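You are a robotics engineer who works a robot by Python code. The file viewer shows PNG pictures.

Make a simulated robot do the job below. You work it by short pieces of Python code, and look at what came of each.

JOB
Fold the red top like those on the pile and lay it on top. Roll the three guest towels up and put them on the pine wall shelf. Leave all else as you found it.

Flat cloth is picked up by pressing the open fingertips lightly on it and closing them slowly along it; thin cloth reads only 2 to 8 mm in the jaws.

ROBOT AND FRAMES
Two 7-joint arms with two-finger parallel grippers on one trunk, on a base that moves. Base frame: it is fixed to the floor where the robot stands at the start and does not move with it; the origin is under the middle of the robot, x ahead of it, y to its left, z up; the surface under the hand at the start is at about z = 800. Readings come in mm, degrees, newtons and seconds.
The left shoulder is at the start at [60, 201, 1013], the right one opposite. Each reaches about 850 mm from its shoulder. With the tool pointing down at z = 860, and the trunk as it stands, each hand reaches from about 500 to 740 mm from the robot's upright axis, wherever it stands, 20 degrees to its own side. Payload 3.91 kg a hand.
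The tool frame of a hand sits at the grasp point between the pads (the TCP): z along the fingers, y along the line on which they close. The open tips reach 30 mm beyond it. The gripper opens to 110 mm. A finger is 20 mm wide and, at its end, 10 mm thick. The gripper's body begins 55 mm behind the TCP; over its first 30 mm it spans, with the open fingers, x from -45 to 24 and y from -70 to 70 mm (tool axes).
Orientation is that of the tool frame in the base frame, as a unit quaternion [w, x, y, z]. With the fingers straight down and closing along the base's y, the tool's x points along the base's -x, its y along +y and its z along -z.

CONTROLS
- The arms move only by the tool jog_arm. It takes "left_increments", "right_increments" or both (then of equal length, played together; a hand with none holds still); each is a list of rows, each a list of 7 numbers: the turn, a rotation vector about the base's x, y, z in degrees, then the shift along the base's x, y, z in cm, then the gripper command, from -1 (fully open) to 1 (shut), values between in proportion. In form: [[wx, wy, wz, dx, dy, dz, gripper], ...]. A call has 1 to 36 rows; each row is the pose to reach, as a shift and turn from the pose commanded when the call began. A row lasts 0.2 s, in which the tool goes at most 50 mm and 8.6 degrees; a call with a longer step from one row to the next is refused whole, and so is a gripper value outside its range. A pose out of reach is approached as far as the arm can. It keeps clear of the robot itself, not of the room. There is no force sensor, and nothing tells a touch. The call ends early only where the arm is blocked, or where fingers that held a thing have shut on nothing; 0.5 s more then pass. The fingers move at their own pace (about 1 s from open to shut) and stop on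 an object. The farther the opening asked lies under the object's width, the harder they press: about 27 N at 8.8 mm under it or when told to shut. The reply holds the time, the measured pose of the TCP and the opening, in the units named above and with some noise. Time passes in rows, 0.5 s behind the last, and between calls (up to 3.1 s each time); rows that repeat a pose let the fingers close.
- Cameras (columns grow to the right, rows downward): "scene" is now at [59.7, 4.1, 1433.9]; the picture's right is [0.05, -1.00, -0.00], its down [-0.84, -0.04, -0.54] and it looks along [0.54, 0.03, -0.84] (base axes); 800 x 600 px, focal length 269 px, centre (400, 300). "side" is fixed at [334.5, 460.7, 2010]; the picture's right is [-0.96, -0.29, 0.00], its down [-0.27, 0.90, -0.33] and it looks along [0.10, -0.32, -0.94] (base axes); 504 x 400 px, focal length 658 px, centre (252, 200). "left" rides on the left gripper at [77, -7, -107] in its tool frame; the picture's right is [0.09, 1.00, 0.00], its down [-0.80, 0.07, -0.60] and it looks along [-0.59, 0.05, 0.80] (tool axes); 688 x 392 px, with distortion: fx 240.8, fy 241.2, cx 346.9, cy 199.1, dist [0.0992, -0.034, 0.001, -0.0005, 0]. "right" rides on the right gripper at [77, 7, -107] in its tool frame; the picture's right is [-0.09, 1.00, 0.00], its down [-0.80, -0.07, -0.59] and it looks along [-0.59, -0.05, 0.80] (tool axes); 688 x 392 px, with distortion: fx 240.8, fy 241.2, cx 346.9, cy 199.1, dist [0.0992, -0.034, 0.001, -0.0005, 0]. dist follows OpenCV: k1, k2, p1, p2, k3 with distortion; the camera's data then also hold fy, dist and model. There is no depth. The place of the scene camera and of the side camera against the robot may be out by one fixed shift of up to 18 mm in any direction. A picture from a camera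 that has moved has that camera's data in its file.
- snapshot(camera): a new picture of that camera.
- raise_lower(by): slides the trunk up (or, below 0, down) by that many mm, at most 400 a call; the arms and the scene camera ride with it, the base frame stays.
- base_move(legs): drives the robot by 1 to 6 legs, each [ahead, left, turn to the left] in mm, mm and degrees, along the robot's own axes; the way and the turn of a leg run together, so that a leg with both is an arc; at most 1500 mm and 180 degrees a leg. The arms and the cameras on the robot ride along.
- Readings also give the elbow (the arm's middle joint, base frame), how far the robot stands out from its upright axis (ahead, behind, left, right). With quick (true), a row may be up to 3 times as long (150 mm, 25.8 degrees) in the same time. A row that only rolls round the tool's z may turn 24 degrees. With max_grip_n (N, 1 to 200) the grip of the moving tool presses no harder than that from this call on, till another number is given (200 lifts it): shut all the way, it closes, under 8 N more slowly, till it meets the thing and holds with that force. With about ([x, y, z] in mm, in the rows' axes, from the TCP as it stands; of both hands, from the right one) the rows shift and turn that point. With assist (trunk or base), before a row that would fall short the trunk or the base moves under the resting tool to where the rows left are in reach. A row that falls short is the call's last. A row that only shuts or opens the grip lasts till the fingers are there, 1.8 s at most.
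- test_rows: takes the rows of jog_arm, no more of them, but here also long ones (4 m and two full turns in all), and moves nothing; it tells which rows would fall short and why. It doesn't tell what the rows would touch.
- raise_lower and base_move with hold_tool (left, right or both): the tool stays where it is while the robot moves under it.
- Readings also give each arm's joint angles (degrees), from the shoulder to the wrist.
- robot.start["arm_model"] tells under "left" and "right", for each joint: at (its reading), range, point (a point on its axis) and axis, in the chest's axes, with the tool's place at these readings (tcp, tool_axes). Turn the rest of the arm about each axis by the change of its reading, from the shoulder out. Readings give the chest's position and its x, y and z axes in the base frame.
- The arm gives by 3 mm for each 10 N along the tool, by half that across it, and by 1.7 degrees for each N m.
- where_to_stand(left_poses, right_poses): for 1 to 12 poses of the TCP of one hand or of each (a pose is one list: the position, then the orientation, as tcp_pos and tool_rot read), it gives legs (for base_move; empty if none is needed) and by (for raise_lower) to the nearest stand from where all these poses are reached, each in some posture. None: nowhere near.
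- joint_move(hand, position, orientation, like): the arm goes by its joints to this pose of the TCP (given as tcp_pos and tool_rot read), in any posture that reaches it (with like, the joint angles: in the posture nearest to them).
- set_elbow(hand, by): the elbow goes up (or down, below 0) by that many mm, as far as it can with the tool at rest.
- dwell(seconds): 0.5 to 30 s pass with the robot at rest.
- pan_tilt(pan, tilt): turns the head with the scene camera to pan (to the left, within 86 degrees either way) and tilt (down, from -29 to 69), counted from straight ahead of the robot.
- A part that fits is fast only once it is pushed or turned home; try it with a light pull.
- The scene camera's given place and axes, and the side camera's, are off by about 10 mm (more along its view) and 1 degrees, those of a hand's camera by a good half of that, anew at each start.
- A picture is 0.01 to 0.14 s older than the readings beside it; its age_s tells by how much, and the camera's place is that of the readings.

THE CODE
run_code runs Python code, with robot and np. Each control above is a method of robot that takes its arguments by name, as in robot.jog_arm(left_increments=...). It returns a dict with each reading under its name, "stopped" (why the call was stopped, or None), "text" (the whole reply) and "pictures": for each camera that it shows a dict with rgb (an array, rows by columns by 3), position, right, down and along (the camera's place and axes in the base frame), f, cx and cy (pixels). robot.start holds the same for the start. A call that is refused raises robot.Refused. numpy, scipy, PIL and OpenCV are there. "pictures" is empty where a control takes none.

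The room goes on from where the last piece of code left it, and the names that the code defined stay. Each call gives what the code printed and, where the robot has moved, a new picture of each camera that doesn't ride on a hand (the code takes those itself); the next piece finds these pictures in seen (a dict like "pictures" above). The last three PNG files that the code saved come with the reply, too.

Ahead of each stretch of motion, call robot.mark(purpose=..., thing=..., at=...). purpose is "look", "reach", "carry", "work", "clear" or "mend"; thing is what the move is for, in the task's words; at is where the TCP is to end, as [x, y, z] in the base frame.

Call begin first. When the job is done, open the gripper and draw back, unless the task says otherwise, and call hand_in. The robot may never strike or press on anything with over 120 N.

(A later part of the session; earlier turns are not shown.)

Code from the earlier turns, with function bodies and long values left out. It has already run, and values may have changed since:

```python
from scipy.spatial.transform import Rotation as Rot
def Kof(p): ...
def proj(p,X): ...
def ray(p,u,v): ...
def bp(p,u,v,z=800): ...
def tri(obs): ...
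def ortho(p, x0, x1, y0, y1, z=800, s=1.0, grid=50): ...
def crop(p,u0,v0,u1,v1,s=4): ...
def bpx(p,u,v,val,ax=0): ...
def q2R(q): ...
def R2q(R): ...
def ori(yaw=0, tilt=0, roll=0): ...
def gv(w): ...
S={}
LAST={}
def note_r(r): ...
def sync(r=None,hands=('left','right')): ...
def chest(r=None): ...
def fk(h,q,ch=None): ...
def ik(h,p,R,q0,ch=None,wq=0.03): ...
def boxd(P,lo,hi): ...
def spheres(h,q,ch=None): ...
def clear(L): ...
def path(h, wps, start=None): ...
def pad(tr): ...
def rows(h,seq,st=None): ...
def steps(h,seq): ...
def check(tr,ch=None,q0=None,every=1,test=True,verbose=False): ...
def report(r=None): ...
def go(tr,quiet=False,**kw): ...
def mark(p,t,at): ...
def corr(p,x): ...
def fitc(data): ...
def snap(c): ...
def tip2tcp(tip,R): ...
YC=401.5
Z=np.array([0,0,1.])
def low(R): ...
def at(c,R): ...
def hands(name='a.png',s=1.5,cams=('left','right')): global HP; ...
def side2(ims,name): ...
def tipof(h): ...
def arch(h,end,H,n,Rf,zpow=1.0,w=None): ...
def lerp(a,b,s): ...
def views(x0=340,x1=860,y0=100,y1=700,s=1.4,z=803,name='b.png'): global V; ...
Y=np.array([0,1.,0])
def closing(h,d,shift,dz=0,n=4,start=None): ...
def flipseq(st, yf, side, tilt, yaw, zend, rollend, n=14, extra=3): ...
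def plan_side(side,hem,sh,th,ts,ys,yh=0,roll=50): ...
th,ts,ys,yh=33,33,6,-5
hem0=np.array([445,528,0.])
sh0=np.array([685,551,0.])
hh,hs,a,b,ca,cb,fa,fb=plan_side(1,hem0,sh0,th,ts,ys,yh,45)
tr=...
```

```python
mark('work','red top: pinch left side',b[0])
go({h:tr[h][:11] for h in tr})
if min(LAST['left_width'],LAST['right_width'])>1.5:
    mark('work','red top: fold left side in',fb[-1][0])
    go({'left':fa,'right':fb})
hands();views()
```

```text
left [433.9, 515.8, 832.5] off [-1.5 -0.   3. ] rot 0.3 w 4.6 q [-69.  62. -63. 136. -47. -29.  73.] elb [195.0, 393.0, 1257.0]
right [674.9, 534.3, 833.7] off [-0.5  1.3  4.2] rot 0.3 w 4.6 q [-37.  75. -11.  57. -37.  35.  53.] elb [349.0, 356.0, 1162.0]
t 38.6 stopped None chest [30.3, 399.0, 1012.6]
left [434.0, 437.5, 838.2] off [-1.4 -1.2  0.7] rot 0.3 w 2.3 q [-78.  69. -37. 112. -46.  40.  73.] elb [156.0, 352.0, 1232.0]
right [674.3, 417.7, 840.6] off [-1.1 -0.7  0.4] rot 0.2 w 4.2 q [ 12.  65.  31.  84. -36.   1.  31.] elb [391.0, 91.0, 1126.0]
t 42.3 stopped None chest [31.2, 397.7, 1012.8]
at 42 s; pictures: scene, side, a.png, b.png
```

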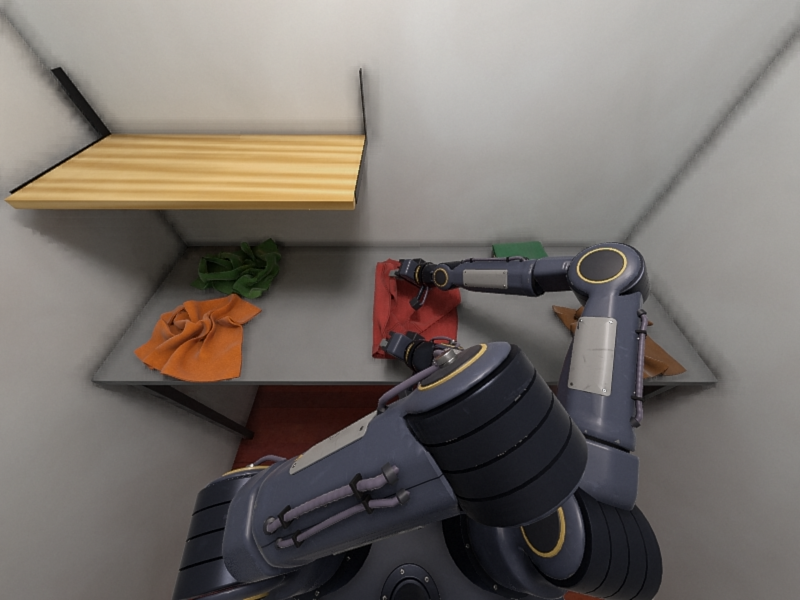

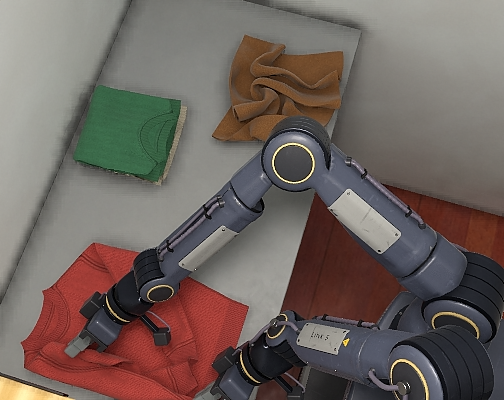

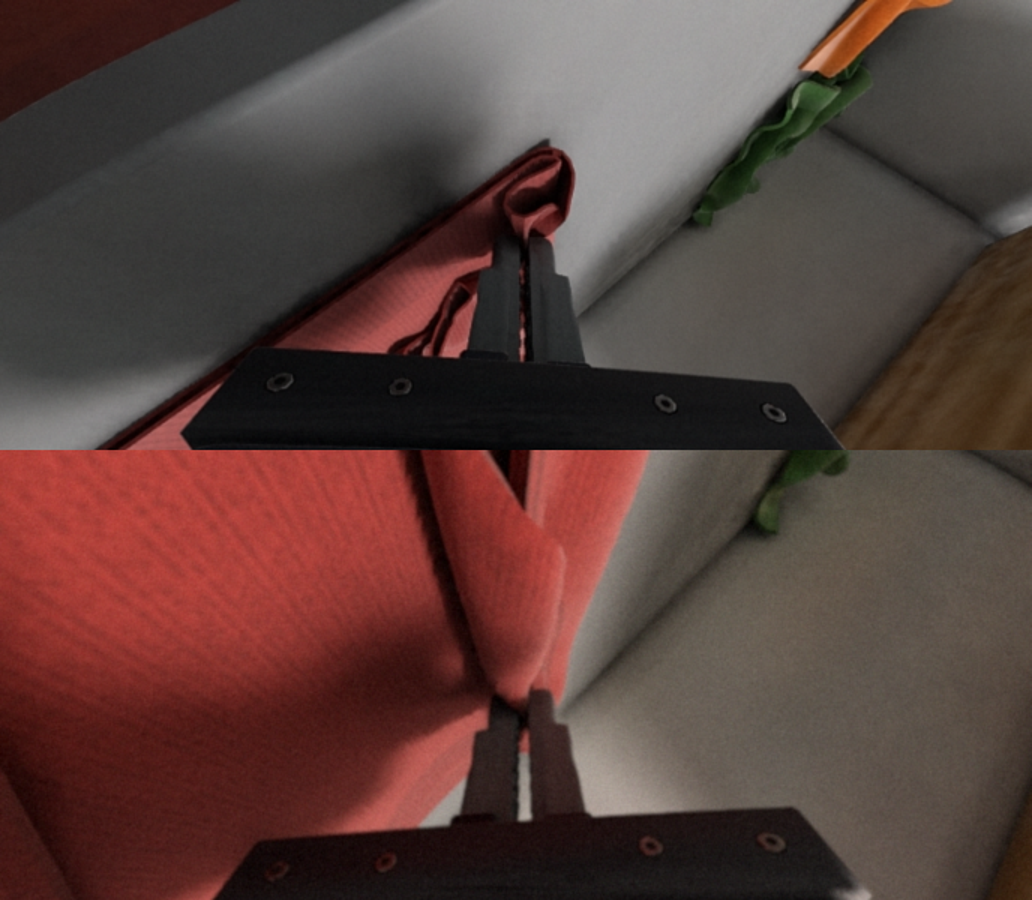

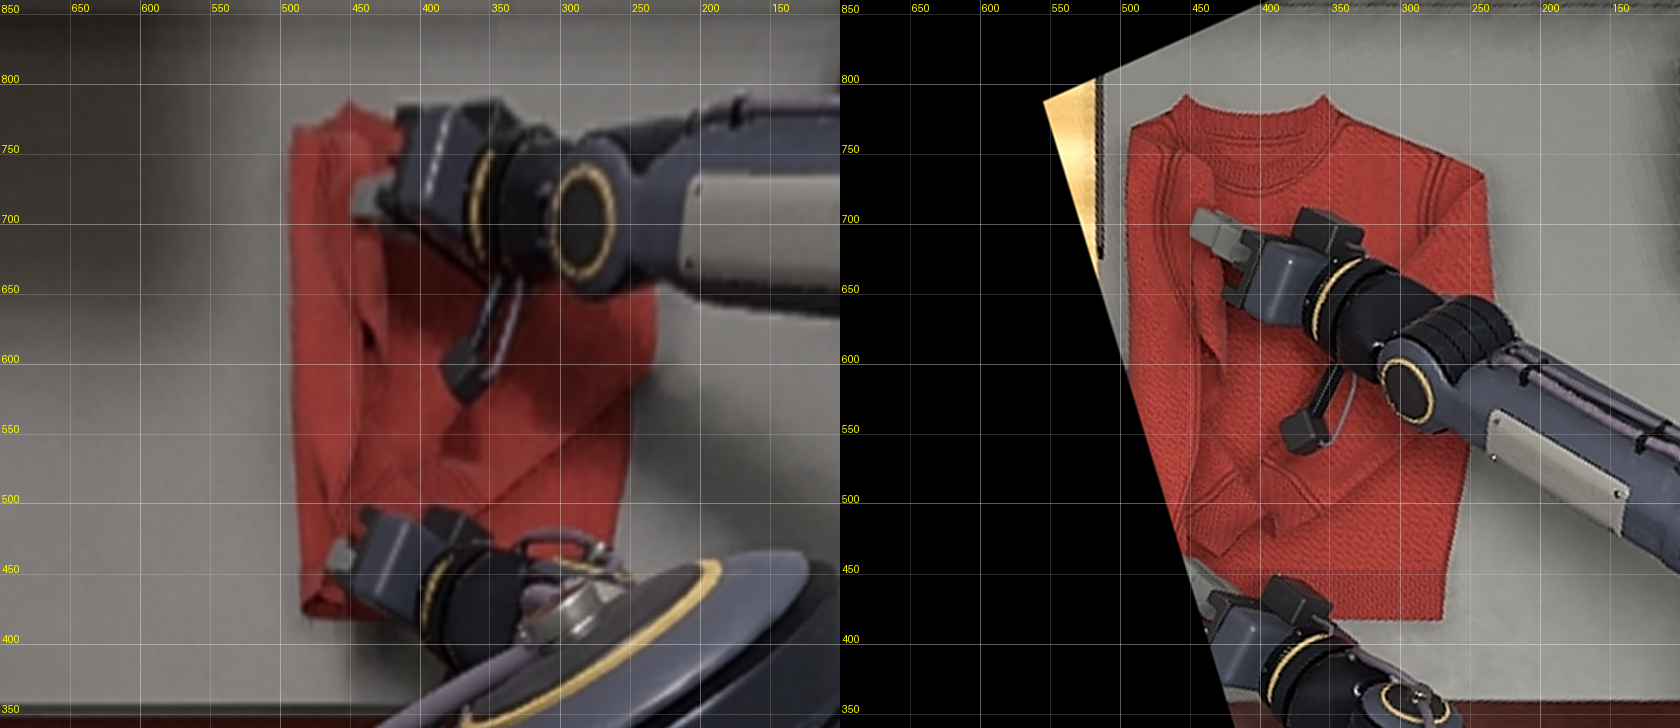

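```python
def rel(h,pre,d,w=28,up=22,dist=26):
    p,R,_=S[h];p=p+pre
    s=path(h,[(2,p,None,None)])+[(p,R,w*1.),(p,R,w*1.)]
    return s+path(h,[(2,p+d*dist*.5+3*Z,R,w),(2,p+d*dist+up*Z,R,w)],start=s[-1])
mark('clear','red top: left side',S['right'][0]-38*Y+22*Z)
go({'left':rel('left',-1*Y,-Y),'right':rel('right',-12*Y,-Y)})
hands();views(y0=200,y1=600,s=1.8)
```

```text
left [434.4, 411.1, 860.4] off [-1.  -0.6  0.9] rot 0.3 w 28.1 q [-78.  66. -35. 108. -43.  46.  68.] elb [153.0, 363.0, 1245.0]
right [674.8, 379.4, 862.7] off [-0.6 -1.   0.5] rot 0.2 w 28.1 q [ 19.  62.  37.  86. -37.   6.  28.] elb [373.0, 53.0, 1129.0]
t 44.9 stopped None chest [31.2, 397.5, 1012.8]
at 45 s; pictures: scene, side, a.png, b.png
```

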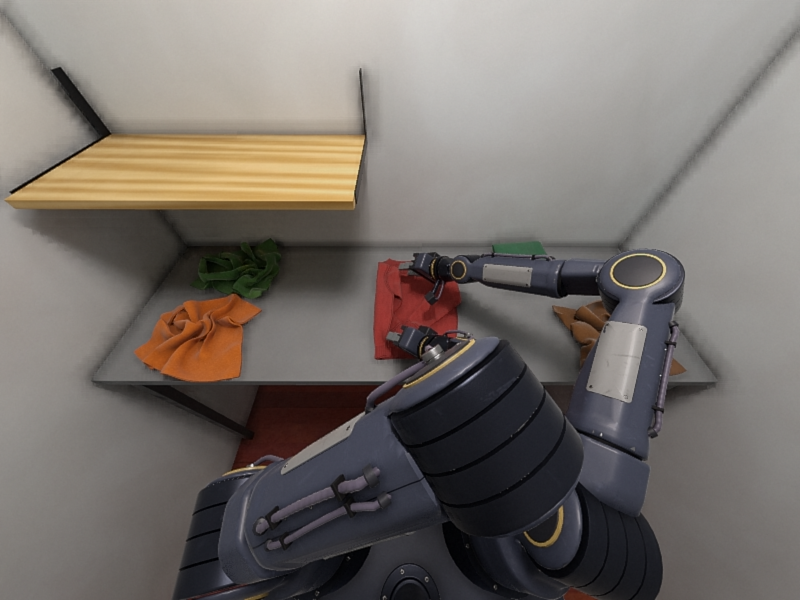

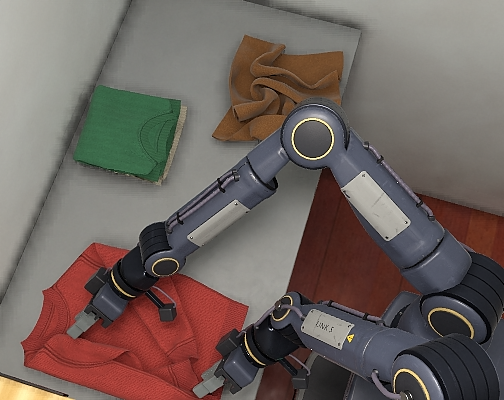

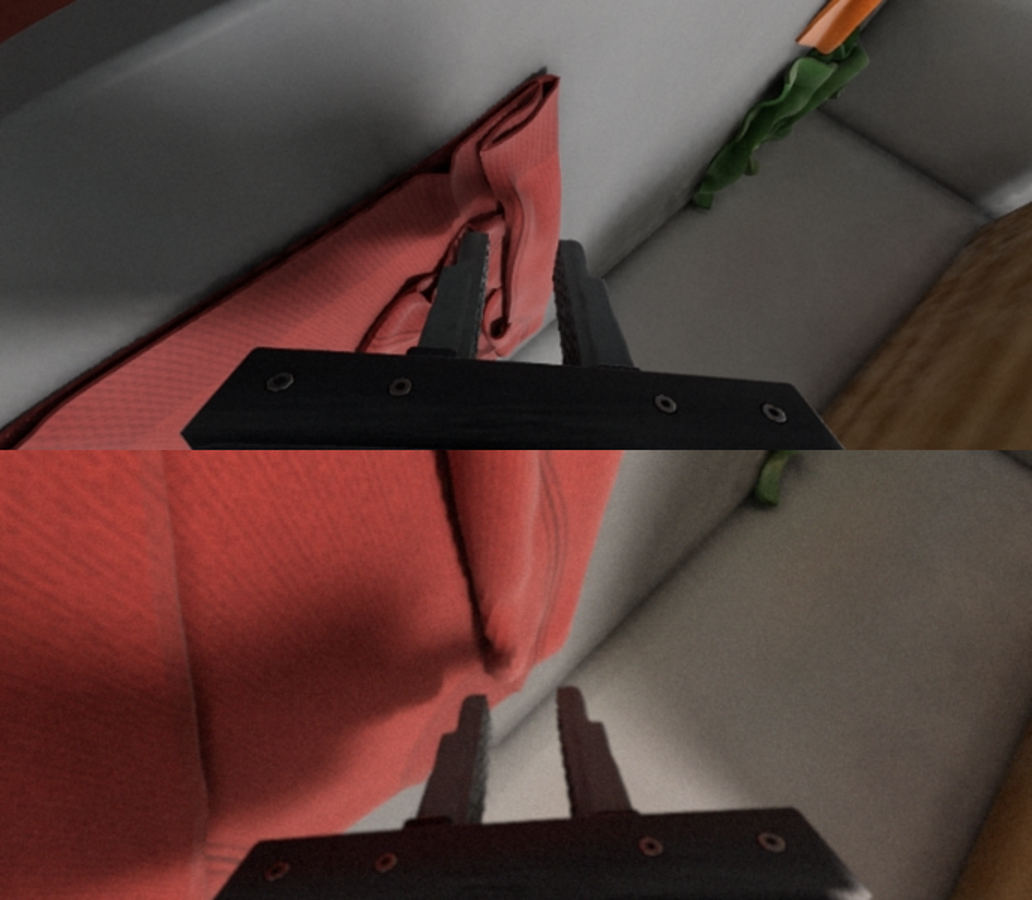

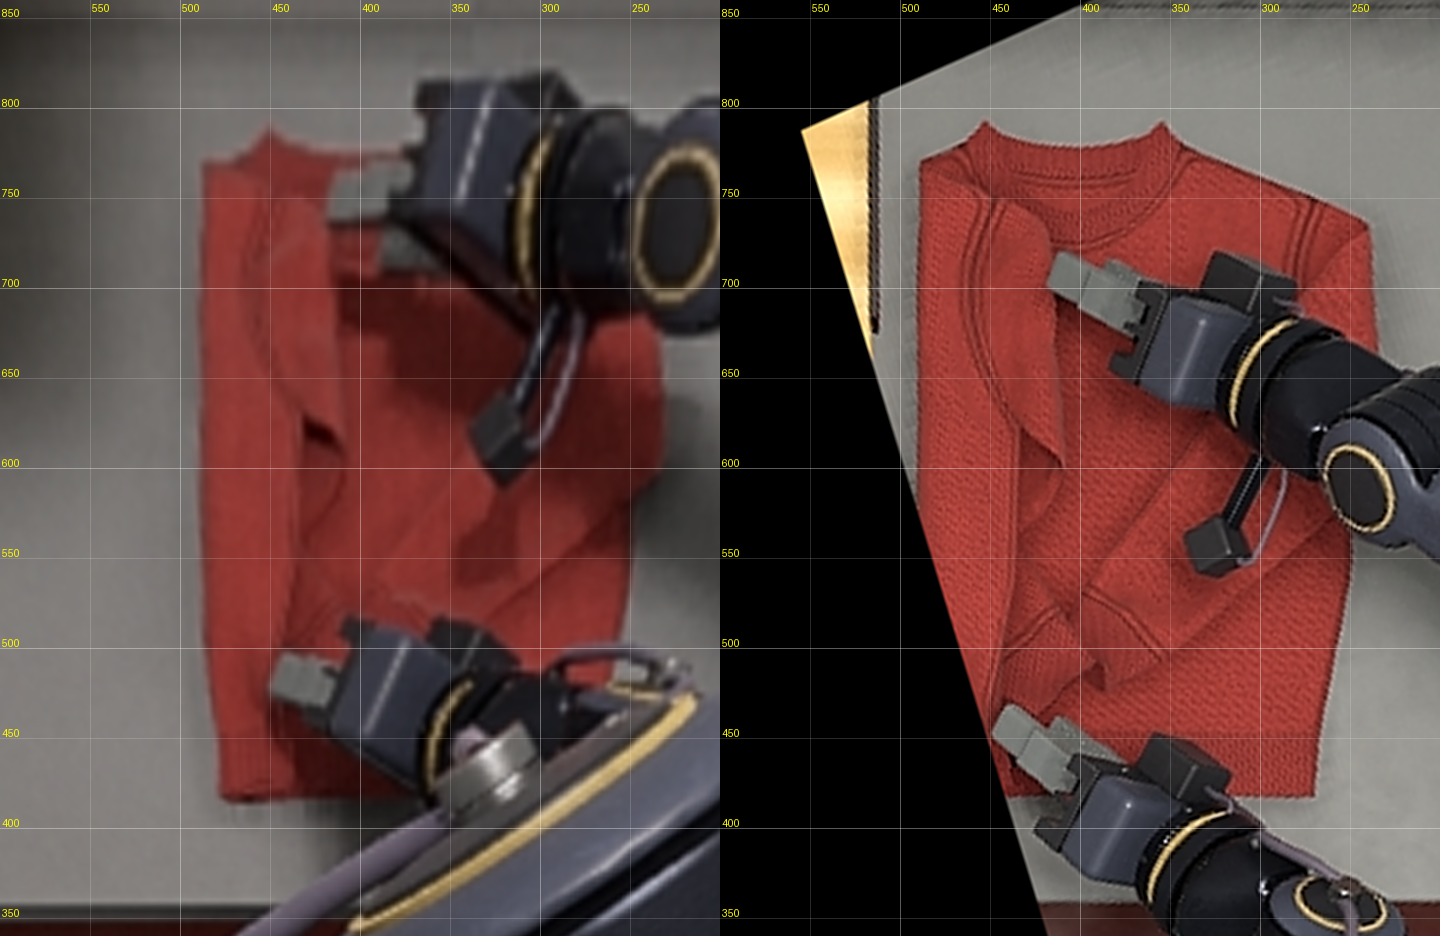

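```python
hem1=np.array([445,274,0.]);sh1=np.array([685,249,0.])
def plan_side(side,hem,sh,th,ts,ys,yh=0,roll=45):
    hh,hs=('left','right') if side>0 else ('right','left')
    RH=ori(yh,th);RS=ori(ys,ts)
    a=(at(hem+799*Z,RH),RH,30.);b=(at(sh+799*Z,RS),RS,38.)
    ca=closing(hh,-side*Y,10,1,start=a);cb=closing(hs,-side*Y,15,1,start=b)
    yf=YC+side*84
    return hh,hs,a,b,ca,cb,flipseq(ca[-1],yf,side,th,yh,816,roll,extra=5),flipseq(cb[-1],yf,side,ts,ys,820,roll,extra=-5)
for th,ts,ys,yh in [(20,20,-6,5),(24,28,-6,5)]:
    hh,hs,a,b,ca,cb,fa,fb=plan_side(-1,hem1,sh1,th,ts,ys,yh)
    tr={'right':path('right',[(7,[590,215,890],ori(5,25,20),30),(7,[460,190,885],ori(5,20,0),30),(8,a[0]+30*Z,a[1],30)]),
        'left':path('left',[(6,[490,450,900],ori(-5,25,20),38),(8,[620,370,890],ori(-5,22,0),38),(8,b[0]+30*Z,b[1],38)])}
    tr2={'right':path('right',[(2,a[0]+7*Z,a[1],30),(2,a[0],a[1],30)],start=tr['right'][-1])+ca+fa,
        'left':path('left',[(2,b[0]+10*Z,b[1],38),(2,b[0],b[1],38)],start=tr['left'][-1])+cb+fb}
    q=check(tr);check(tr2,q0=q,test=False)
```

```text
right 22 rows; step [35.   3.9] {'shelf': (212, 0), 'wall': (172, 0), 'table': (55, 0), '-err': (0, 21), 'lim': (25, 20)} q end [  1.  30.  19. 127. -77.  32.  76.]
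left 22 rows; step [22.6  4.2] {'shelf': (63, 13), 'wall': (140, 21), 'table': (62, 0), '-err': (0, 21), 'lim': (28, 21)} q end [-35.  83.  -8.  30. -20.  61.  33.]
mutual (38, 21)
every row is in reach
right 25 rows; step [256.9  47.9] {'shelf': (171, 19), 'wall': (381, 24), 'table': (30, 24), '-err': (0, 24), 'lim': (25, 3)} q end [-33.  63.  14. 101. -70.  82.  81.]
left 25 rows; step [295.7  45.5] {'shelf': (-3, 18), 'wall': (140, 24), 'table': (30, 24), '-err': (0, 24), 'lim': (29, 1)} q end [12. 67. 31. 71. -3. 25. -3.]
mutual (40, 0)
right 22 rows; step [35.   3.9] {'shelf': (212, 0), 'wall': (172, 0), 'table': (55, 0), '-err': (0, 21), 'lim': (22, 19)} q end [  0.  30.  19. 130. -89.  31.  88.]
left 22 rows; step [22.6  4.2] {'shelf': (63, 13), 'wall': (155, 21), 'table': (62, 0), '-err': (0, 21), 'lim': (40, 2)} q end [-39.  78. -13.  45. -23.  46.  41.]
mutual (43, 21)
every row is in reach
right 25 rows; step [258.9  46.7] {'shelf': (182, 24), 'wall': (388, 0), 'table': (29, 24), '-err': (0, 24), 'lim': (22, 3)} q end [-33.  62.  15. 104. -75.  82.  85.]
left 25 rows; step [292.   44.8] {'shelf': (14, 18), 'wall': (155, 24), 'table': (25, 24), '-err': (0, 24), 'lim': (38, 3)} q end [ 15.  66.  35.  79. -16.  11.   7.]
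mutual (46, 0)
at 45 s; pictures: scene, side
```

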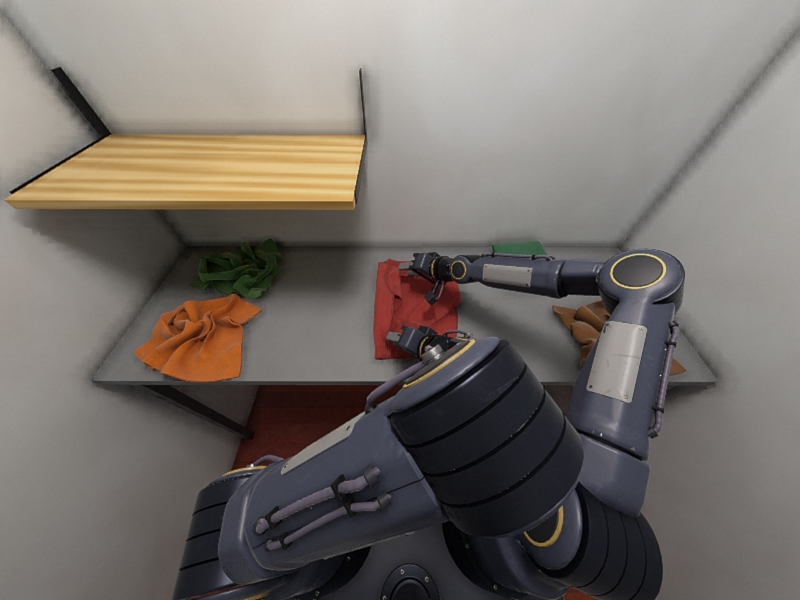

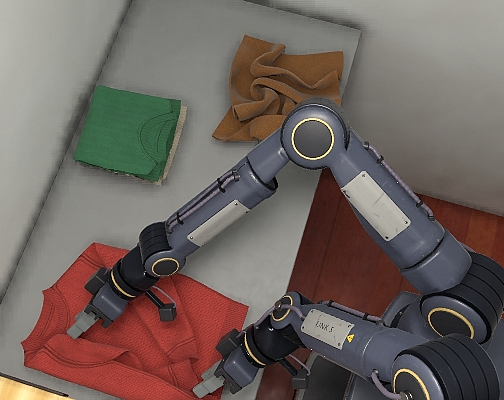

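```python
th,ts,ys,yh=27,37,-6,5
hh,hs,a,b,ca,cb,fa,fb=plan_side(-1,hem1,sh1,th,ts,ys,yh)
tr={'right':path('right',[(7,[590,215,890],ori(5,27,20),30),(7,[460,190,885],ori(5,25,0),30),(8,a[0]+30*Z,a[1],30)]),
    'left':path('left',[(6,[490,450,900],ori(-5,28,20),38),(8,[620,370,890],ori(-5,32,0),38),(8,b[0]+30*Z,b[1],38)])}
tr2={'right':path('right',[(2,a[0]+7*Z,a[1],30),(2,a[0],a[1],30)],start=tr['right'][-1])+ca+fa,
    'left':path('left',[(2,b[0]+10*Z,b[1],38),(2,b[0],b[1],38)],start=tr['left'][-1])+cb+fb}
q=check(tr);check(tr2,q0=q,test=False)
mark('reach','red top: right side',tr['left'][-1][0])
go(tr);hands()
side2([ortho(HP['right'],400,600,200,500,z=802,s=3,grid=20),ortho(HP['left'],580,800,180,500,z=805,s=3,grid=20)],'b.png')
check(tr2);
```

```text
right 22 rows; step [35.   3.8] {'shelf': (212, 0), 'wall': (172, 0), 'table': (55, 0), '-err': (0, 21), 'lim': (20, 20)} q end [ -2.  29.  16. 132. -98.  30.  98.]
left 22 rows; step [22.7  4.1] {'shelf': (84, 13), 'wall': (171, 21), 'table': (62, 0), '-err': (0, 21), 'lim': (39, 2)} q end [-43.  75. -18.  57. -31.  32.  53.]
mutual (34, 21)
every row is in reach
right 25 rows; step [260.5  46. ] {'shelf': (191, 24), 'wall': (394, 24), 'table': (27, 24), '-err': (0, 24), 'lim': (20, 5)} q end [-34.  62.  14. 106. -77.  81.  87.]
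left 25 rows; step [287.9  45.6] {'shelf': (40, 18), 'wall': (171, 0), 'table': (17, 24), '-err': (0, 24), 'lim': (40, 3)} q end [ 10.  63.  26.  87. -43.  -7.  41.]
mutual (36, 0)
left [672.8, 249.7, 858.5] off [-0.6 -0.5  0.7] rot 0.3 w 36.1 q [-44.  75. -19.  57. -30.  32.  53.] elb [324.0, 420.0, 1174.0]
right [437.6, 272.9, 859.3] off [-0.9 -0.5 -0.1] rot 0.4 w 28.1 q [ -2.  29.  16. 132. -98.  30.  98.] elb [253.0, 102.0, 1293.0]
t 49.7 stopped None chest [31.3, 397.6, 1012.3]
right 25 rows; step [14.   3.9] {'shelf': (191, 24), 'wall': (394, 24), 'table': (27, 24), '-err': (0, 24), 'lim': (20, 5)} q end [-34.  62.  14. 106. -77.  81.  87.]
left 25 rows; step [17.1  3.9] {'shelf': (40, 18), 'wall': (171, 0), 'table': (17, 24), '-err': (0, 24), 'lim': (40, 3)} q end [ 11.  63.  26.  87. -42.  -7.  39.]
mutual (35, 0)
every row is in reach
at 50 s; pictures: scene, side, a.png, b.png
```

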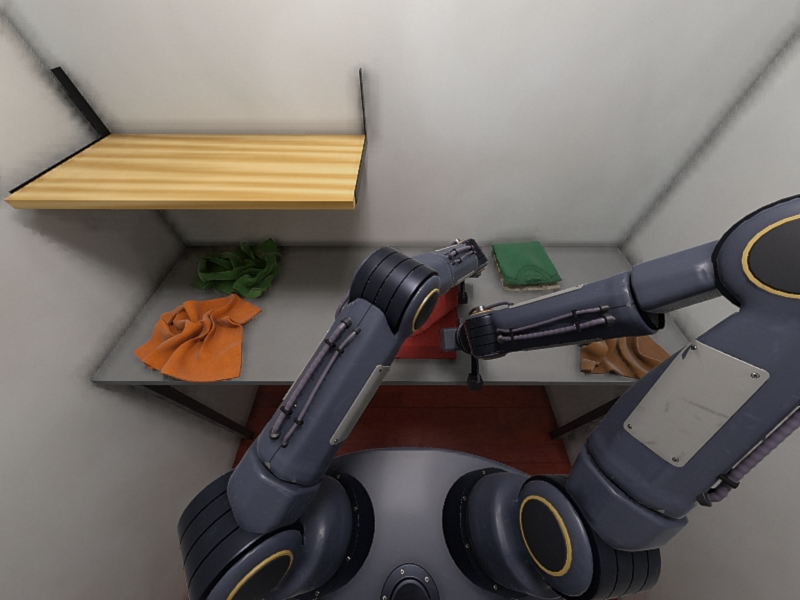

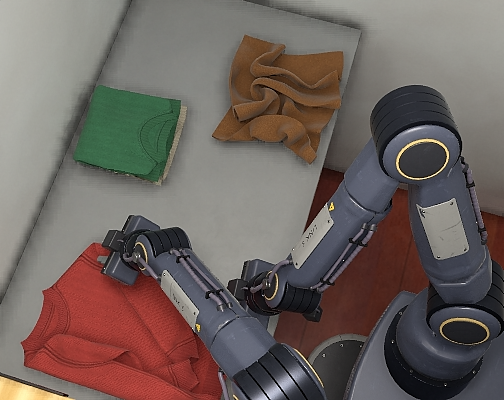

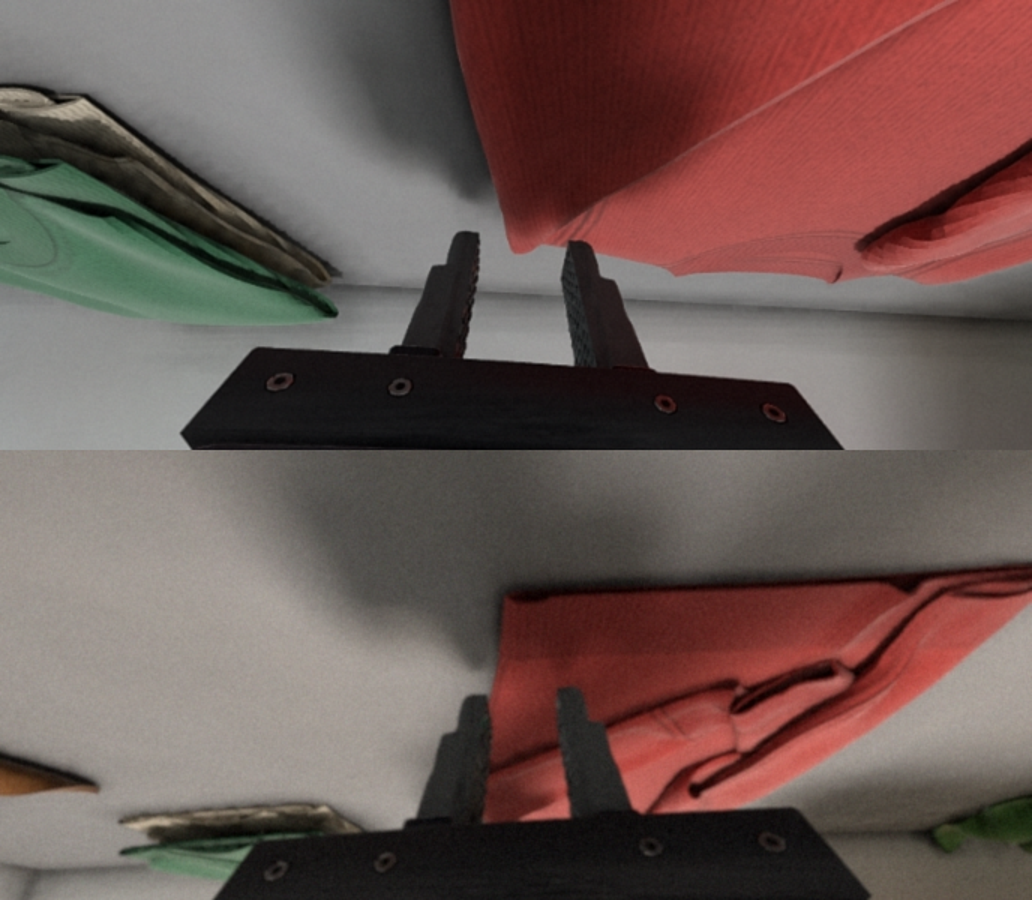

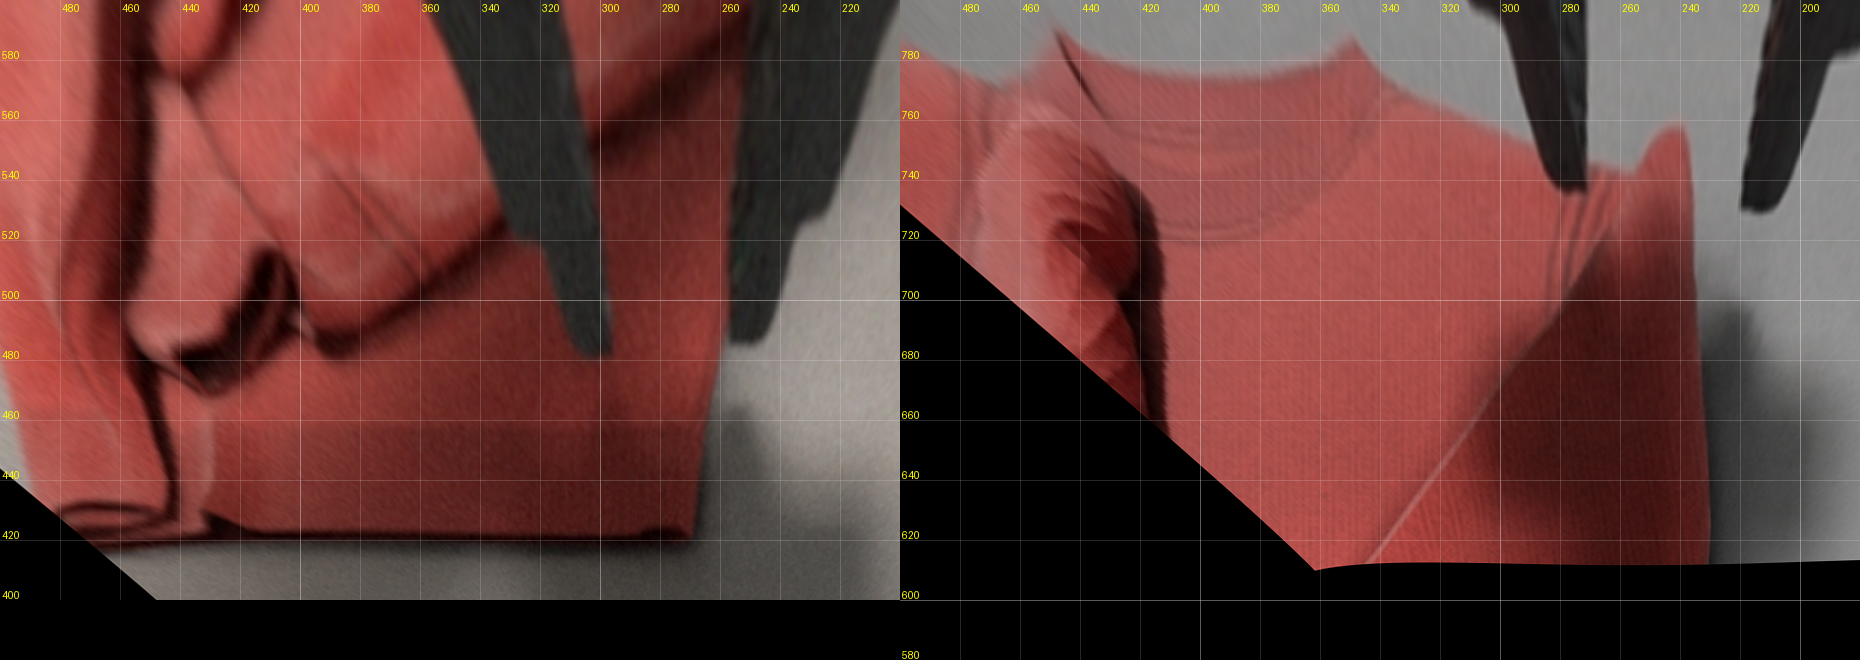

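```python
mark('work','red top: pinch right side',b[0])
go({h:tr2[h][:11] for h in tr2})
if min(LAST['left_width'],LAST['right_width'])>1.5:
    mark('work','red top: fold right side in',fb[-1][0])
    go({'right':fa,'left':fb})
hands();views(y0=200,y1=600,s=1.6)
```

```text
left [672.9, 262.9, 833.0] off [-0.5 -2.3  4.2] rot 0.4 w 4.6 q [-43.  76. -21.  60. -31.  27.  54.] elb [327.0, 419.0, 1167.0]
right [437.5, 281.1, 832.9] off [-1.  -2.3  2.5] rot 0.5 w 3.8 q [  -2.   35.   16.  132. -109.   33.  109.] elb [285.0, 109.0, 1274.0]
t 52.0 stopped None chest [30.6, 397.5, 1012.3]
left [672.9, 396.5, 840.6] off [-0.5 -0.7  1.1] rot 0.2 w 4.2 q [ 10.  63.  26.  87. -38.  -7.  36.] elb [383.0, 704.0, 1140.0]
right [437.5, 367.0, 838.2] off [-1.  -0.1  0.3] rot 0.2 w 2.3 q [-35.  61.  13. 107. -76.  80.  88.] elb [333.0, 302.0, 1224.0]
t 55.9 stopped None chest [31.5, 399.2, 1012.3]
at 56 s; pictures: scene, side, a.png, b.png
```

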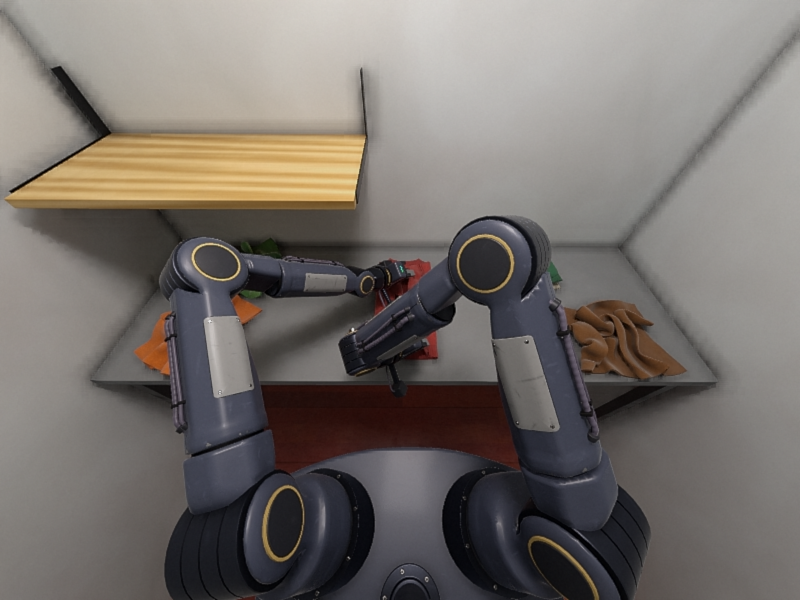

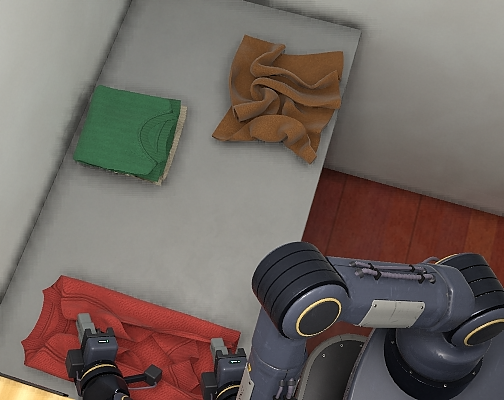

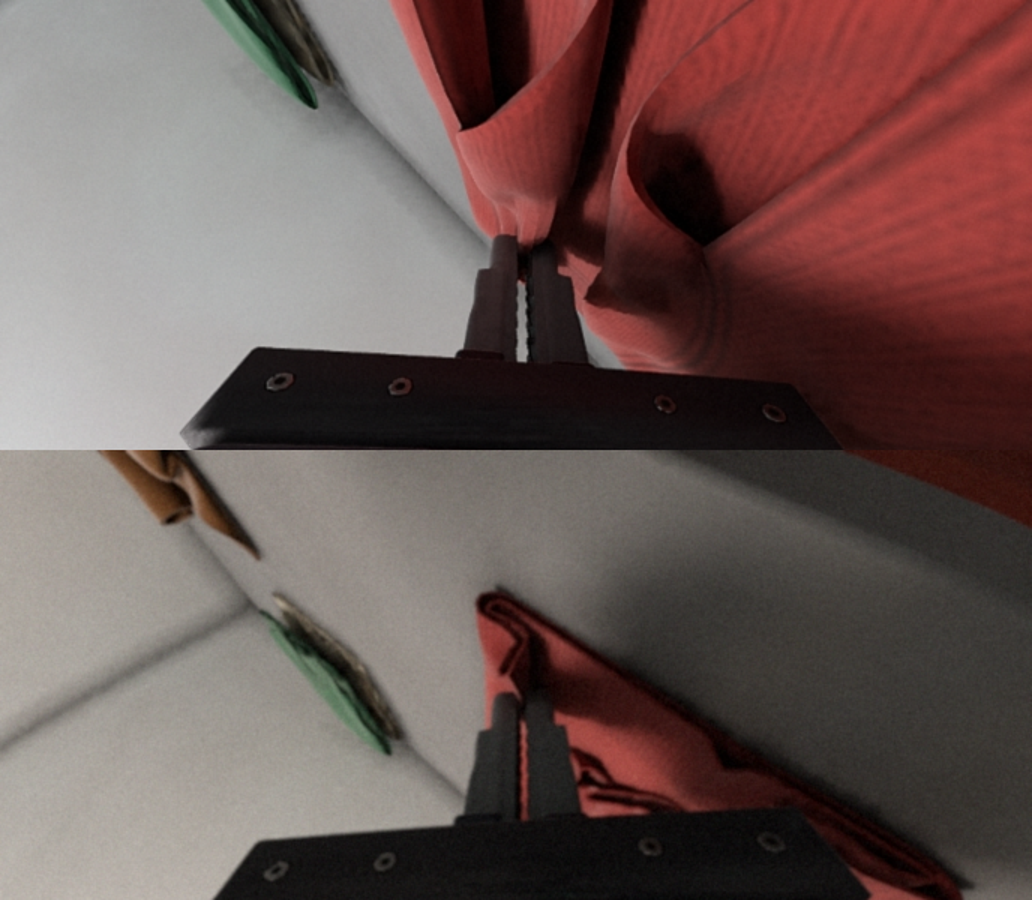

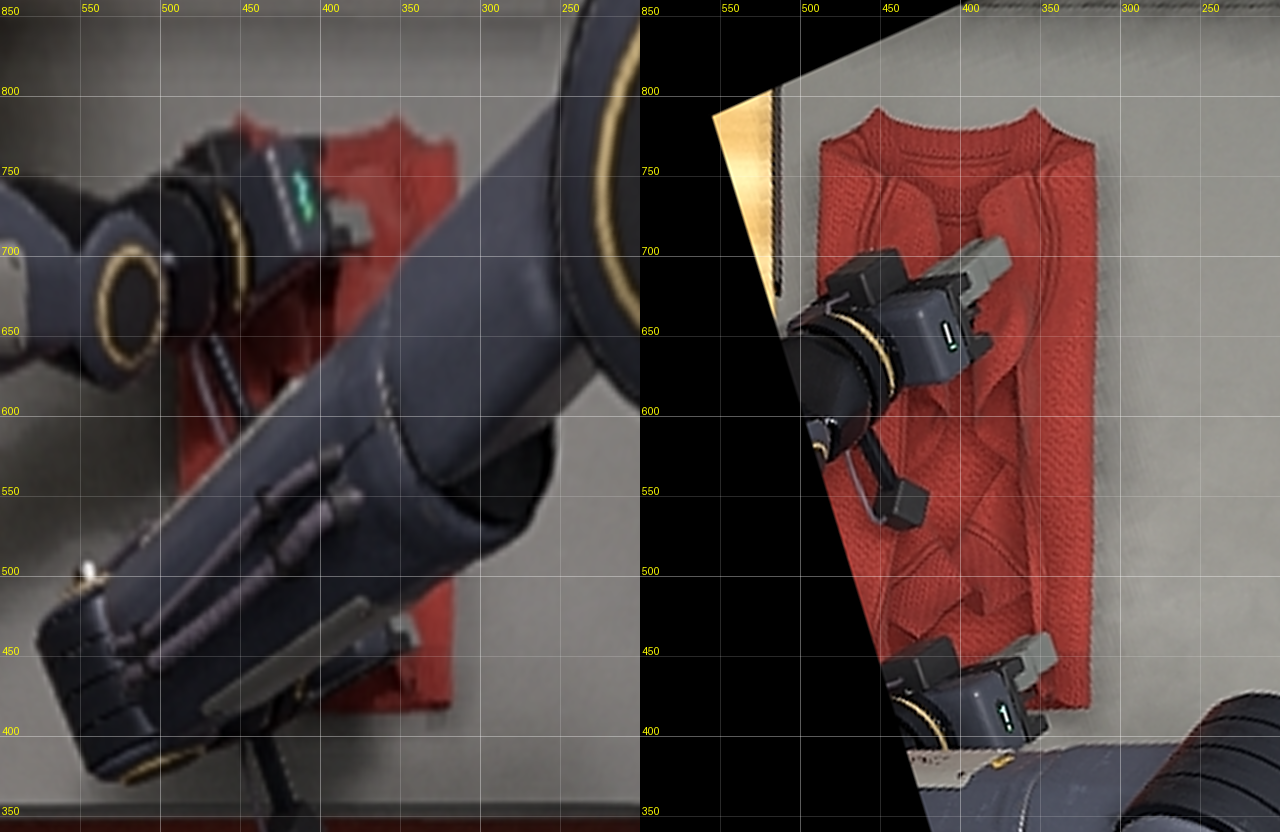

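```python
def spin(R,a): return R*Rot.from_euler('z',a,degrees=True)
def plan_half(yaw,tilt,sp,tilt1,yaw1,H=85,n=22):
    out={}
    for h,sg in (('left',1),('right',-1)):
        R=ori(-sg*yaw,tilt);d=R.apply([0,sg,0])   # d: outward along the closing line
        c=np.array([761,YC+sg*69,799.5])
        a=(at(c,R),R,46.);cl=closing(h,-d,16,0.5,start=a)
        p0=cl[-1][0]+R.apply([0,0,30]);end=np.array([468,p0[1]+sg*1,832.]);seq=[]
        for i in range(1,n+1):
            t=i/n; s=0.5*t+0.5*(1-np.cos(np.pi*t))/2
            an=np.pi*s; u=0.65*(1-np.cos(an))/2+0.35*s
            Rr=spin(ori(-sg*(yaw+(yaw1-yaw)*s),tilt+(tilt1-tilt)*s),sg*sp*s)
            seq.append((tip2tcp(p0+(end-p0)*u+Z*H*np.sin(an),Rr),Rr,0.))
        out[h]=(a,cl,seq)
    return out
HF=plan_half(62,45,75,42,62)
print('ridge',(HF['left'][2][-1][1]*HF['left'][0][1].inv()).apply([0,0,1]).round(2),(HF['right'][2][-1][1]*HF['right'][0][1].inv()).apply([0,0,1]).round(2))
rl=rel('left',0*Y,Y,up=30,dist=14);rr=rel('right',0*Y,Y,up=26,dist=22)
aL=HF['left'][0];aR=HF['right'][0]
tr={'left':rl+path('left',[(6,[700,455,890],ori(-35,42,-18),46),(8,aL[0]+35*Z,aL[1],46)],start=rl[-1]),
    'right':rr+path('right',[(6,[520,300,895],ori(15,32,-15),46),(7,[660,295,890],ori(45,42,0),46),(6,aR[0]+35*Z,aR[1],46)],start=rr[-1])}
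q=check(tr)
tr2={h:path(h,[(2,HF[h][0][0]+10*Z,None,46),(2,HF[h][0][0],None,46)],start=tr[h][-1])+HF[h][1]+HF[h][2] for h in tr}
check(tr2,q0=q,test=False,verbose=True,every=5);
```

```text
ridge [-0.76 -0.02  0.65] [-0.76  0.02  0.65]
left 27 rows; step [18.   6.3] {'shelf': (28, 13), 'wall': (44, 26), 'table': (17, 0), '-err': (0, 26), 'lim': (39, 26)} q end [ 21.  79.  62.  47. -48.  53. -52.]
right 27 rows; step [25.2  5.6] {'shelf': (182, 10), 'wall': (44, 26), 'table': (27, 0), '-err': (0, 26), 'lim': (32, 7)} q end [ 22.  80.  64.  48. -50.  53. -50.]
mutual (70, 7)
every row is in reach
0 left [ 21.  81.  62.  46. -48.  52. -53.] 0.0
0 right [ 22.  81.  64.  48. -50.  52. -51.] 0.0
5 left [ 22.  82.  61.  49. -49.  49. -52.] 0.0
5 right [ 23.  82.  63.  50. -51.  49. -51.] 0.0
10 left [ 23.  81.  61.  52. -49.  48. -51.] 0.0
10 right [ 24.  81.  62.  53. -51.  48. -49.] 0.0
15 left [ 26.  74.  63.  64. -52.  48. -55.] 0.0
15 right [ 27.  74.  64.  64. -54.  48. -53.] 0.0
20 left [ 35.  62.  67.  88. -57.  44. -59.] 0.0
20 right [ 36.  63.  68.  88. -59.  44. -58.] 0.0
25 left [ 45.  55.  70. 111. -66.  36. -64.] 0.0
25 right [ 46.  56.  71. 112. -68.  36. -62.] 0.0
30 left [ 48.  55.  65. 123. -82.  28. -67.] 0.0
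30 right [ 49.  56.  66. 123. -84.  30. -65.] 0.0
32 left [ 48.  56.  62. 124. -87.  27. -68.] 0.0
32 right [ 49.  57.  64. 125. -89.  28. -66.] 0.0
left 33 rows; step [118.6  68.1] {'shelf': (10, 20), 'wall': (44, 0), 'table': (25, 5), '-err': (0, 32), 'lim': (28, 32)} q end [ 48.  56.  62. 124. -87.  27. -68.]
right 33 rows; step [319.   79.5] {'shelf': (198, 25), 'wall': (44, 0), 'table': (25, 5), '-err': (0, 32), 'lim': (27, 32)} q end [ 49.  57.  64. 125. -89.  28. -66.]
mutual (109, 32)
at 56 s; pictures: scene, side
```

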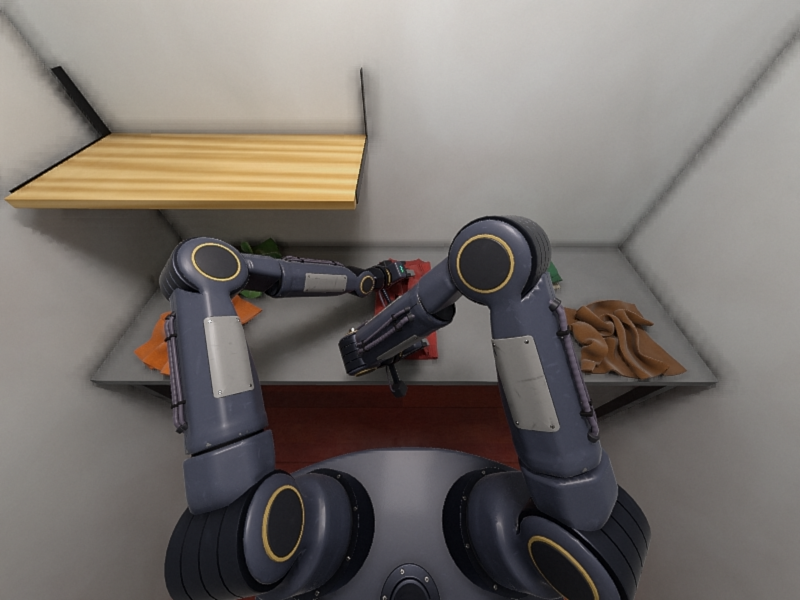

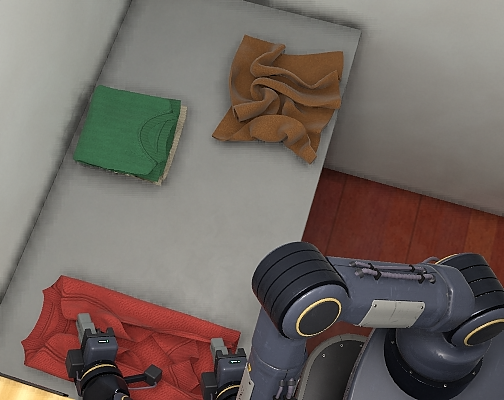

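```python
mark('reach','red top: shoulders',tr['left'][-1][0])
go(tr);hands();views(y0=200,y1=600,s=1.6,z=808)
side2([ortho(HP['left'],660,820,380,540,z=807,s=4,grid=20),ortho(HP['right'],660,820,260,420,z=807,s=4,grid=20)],'c.png')
```

```text
left [752.5, 483.0, 861.9] off [-1.2 -1.2  0.5] rot 0.1 w 46.4 q [ 22.  80.  65.  48. -51.  53. -50.] elb [397.0, 737.0, 1027.0]
right [753.2, 318.6, 861.8] off [-0.5 -0.2  0.4] rot 0.2 w 46.4 q [ 21.  78.  61.  49. -47.  52. -51.] elb [399.0, 62.0, 1037.0]
t 62.2 stopped None chest [32.4, 398.6, 1012.7]
at 62 s; pictures: scene, side, a.png, b.png, c.png
```

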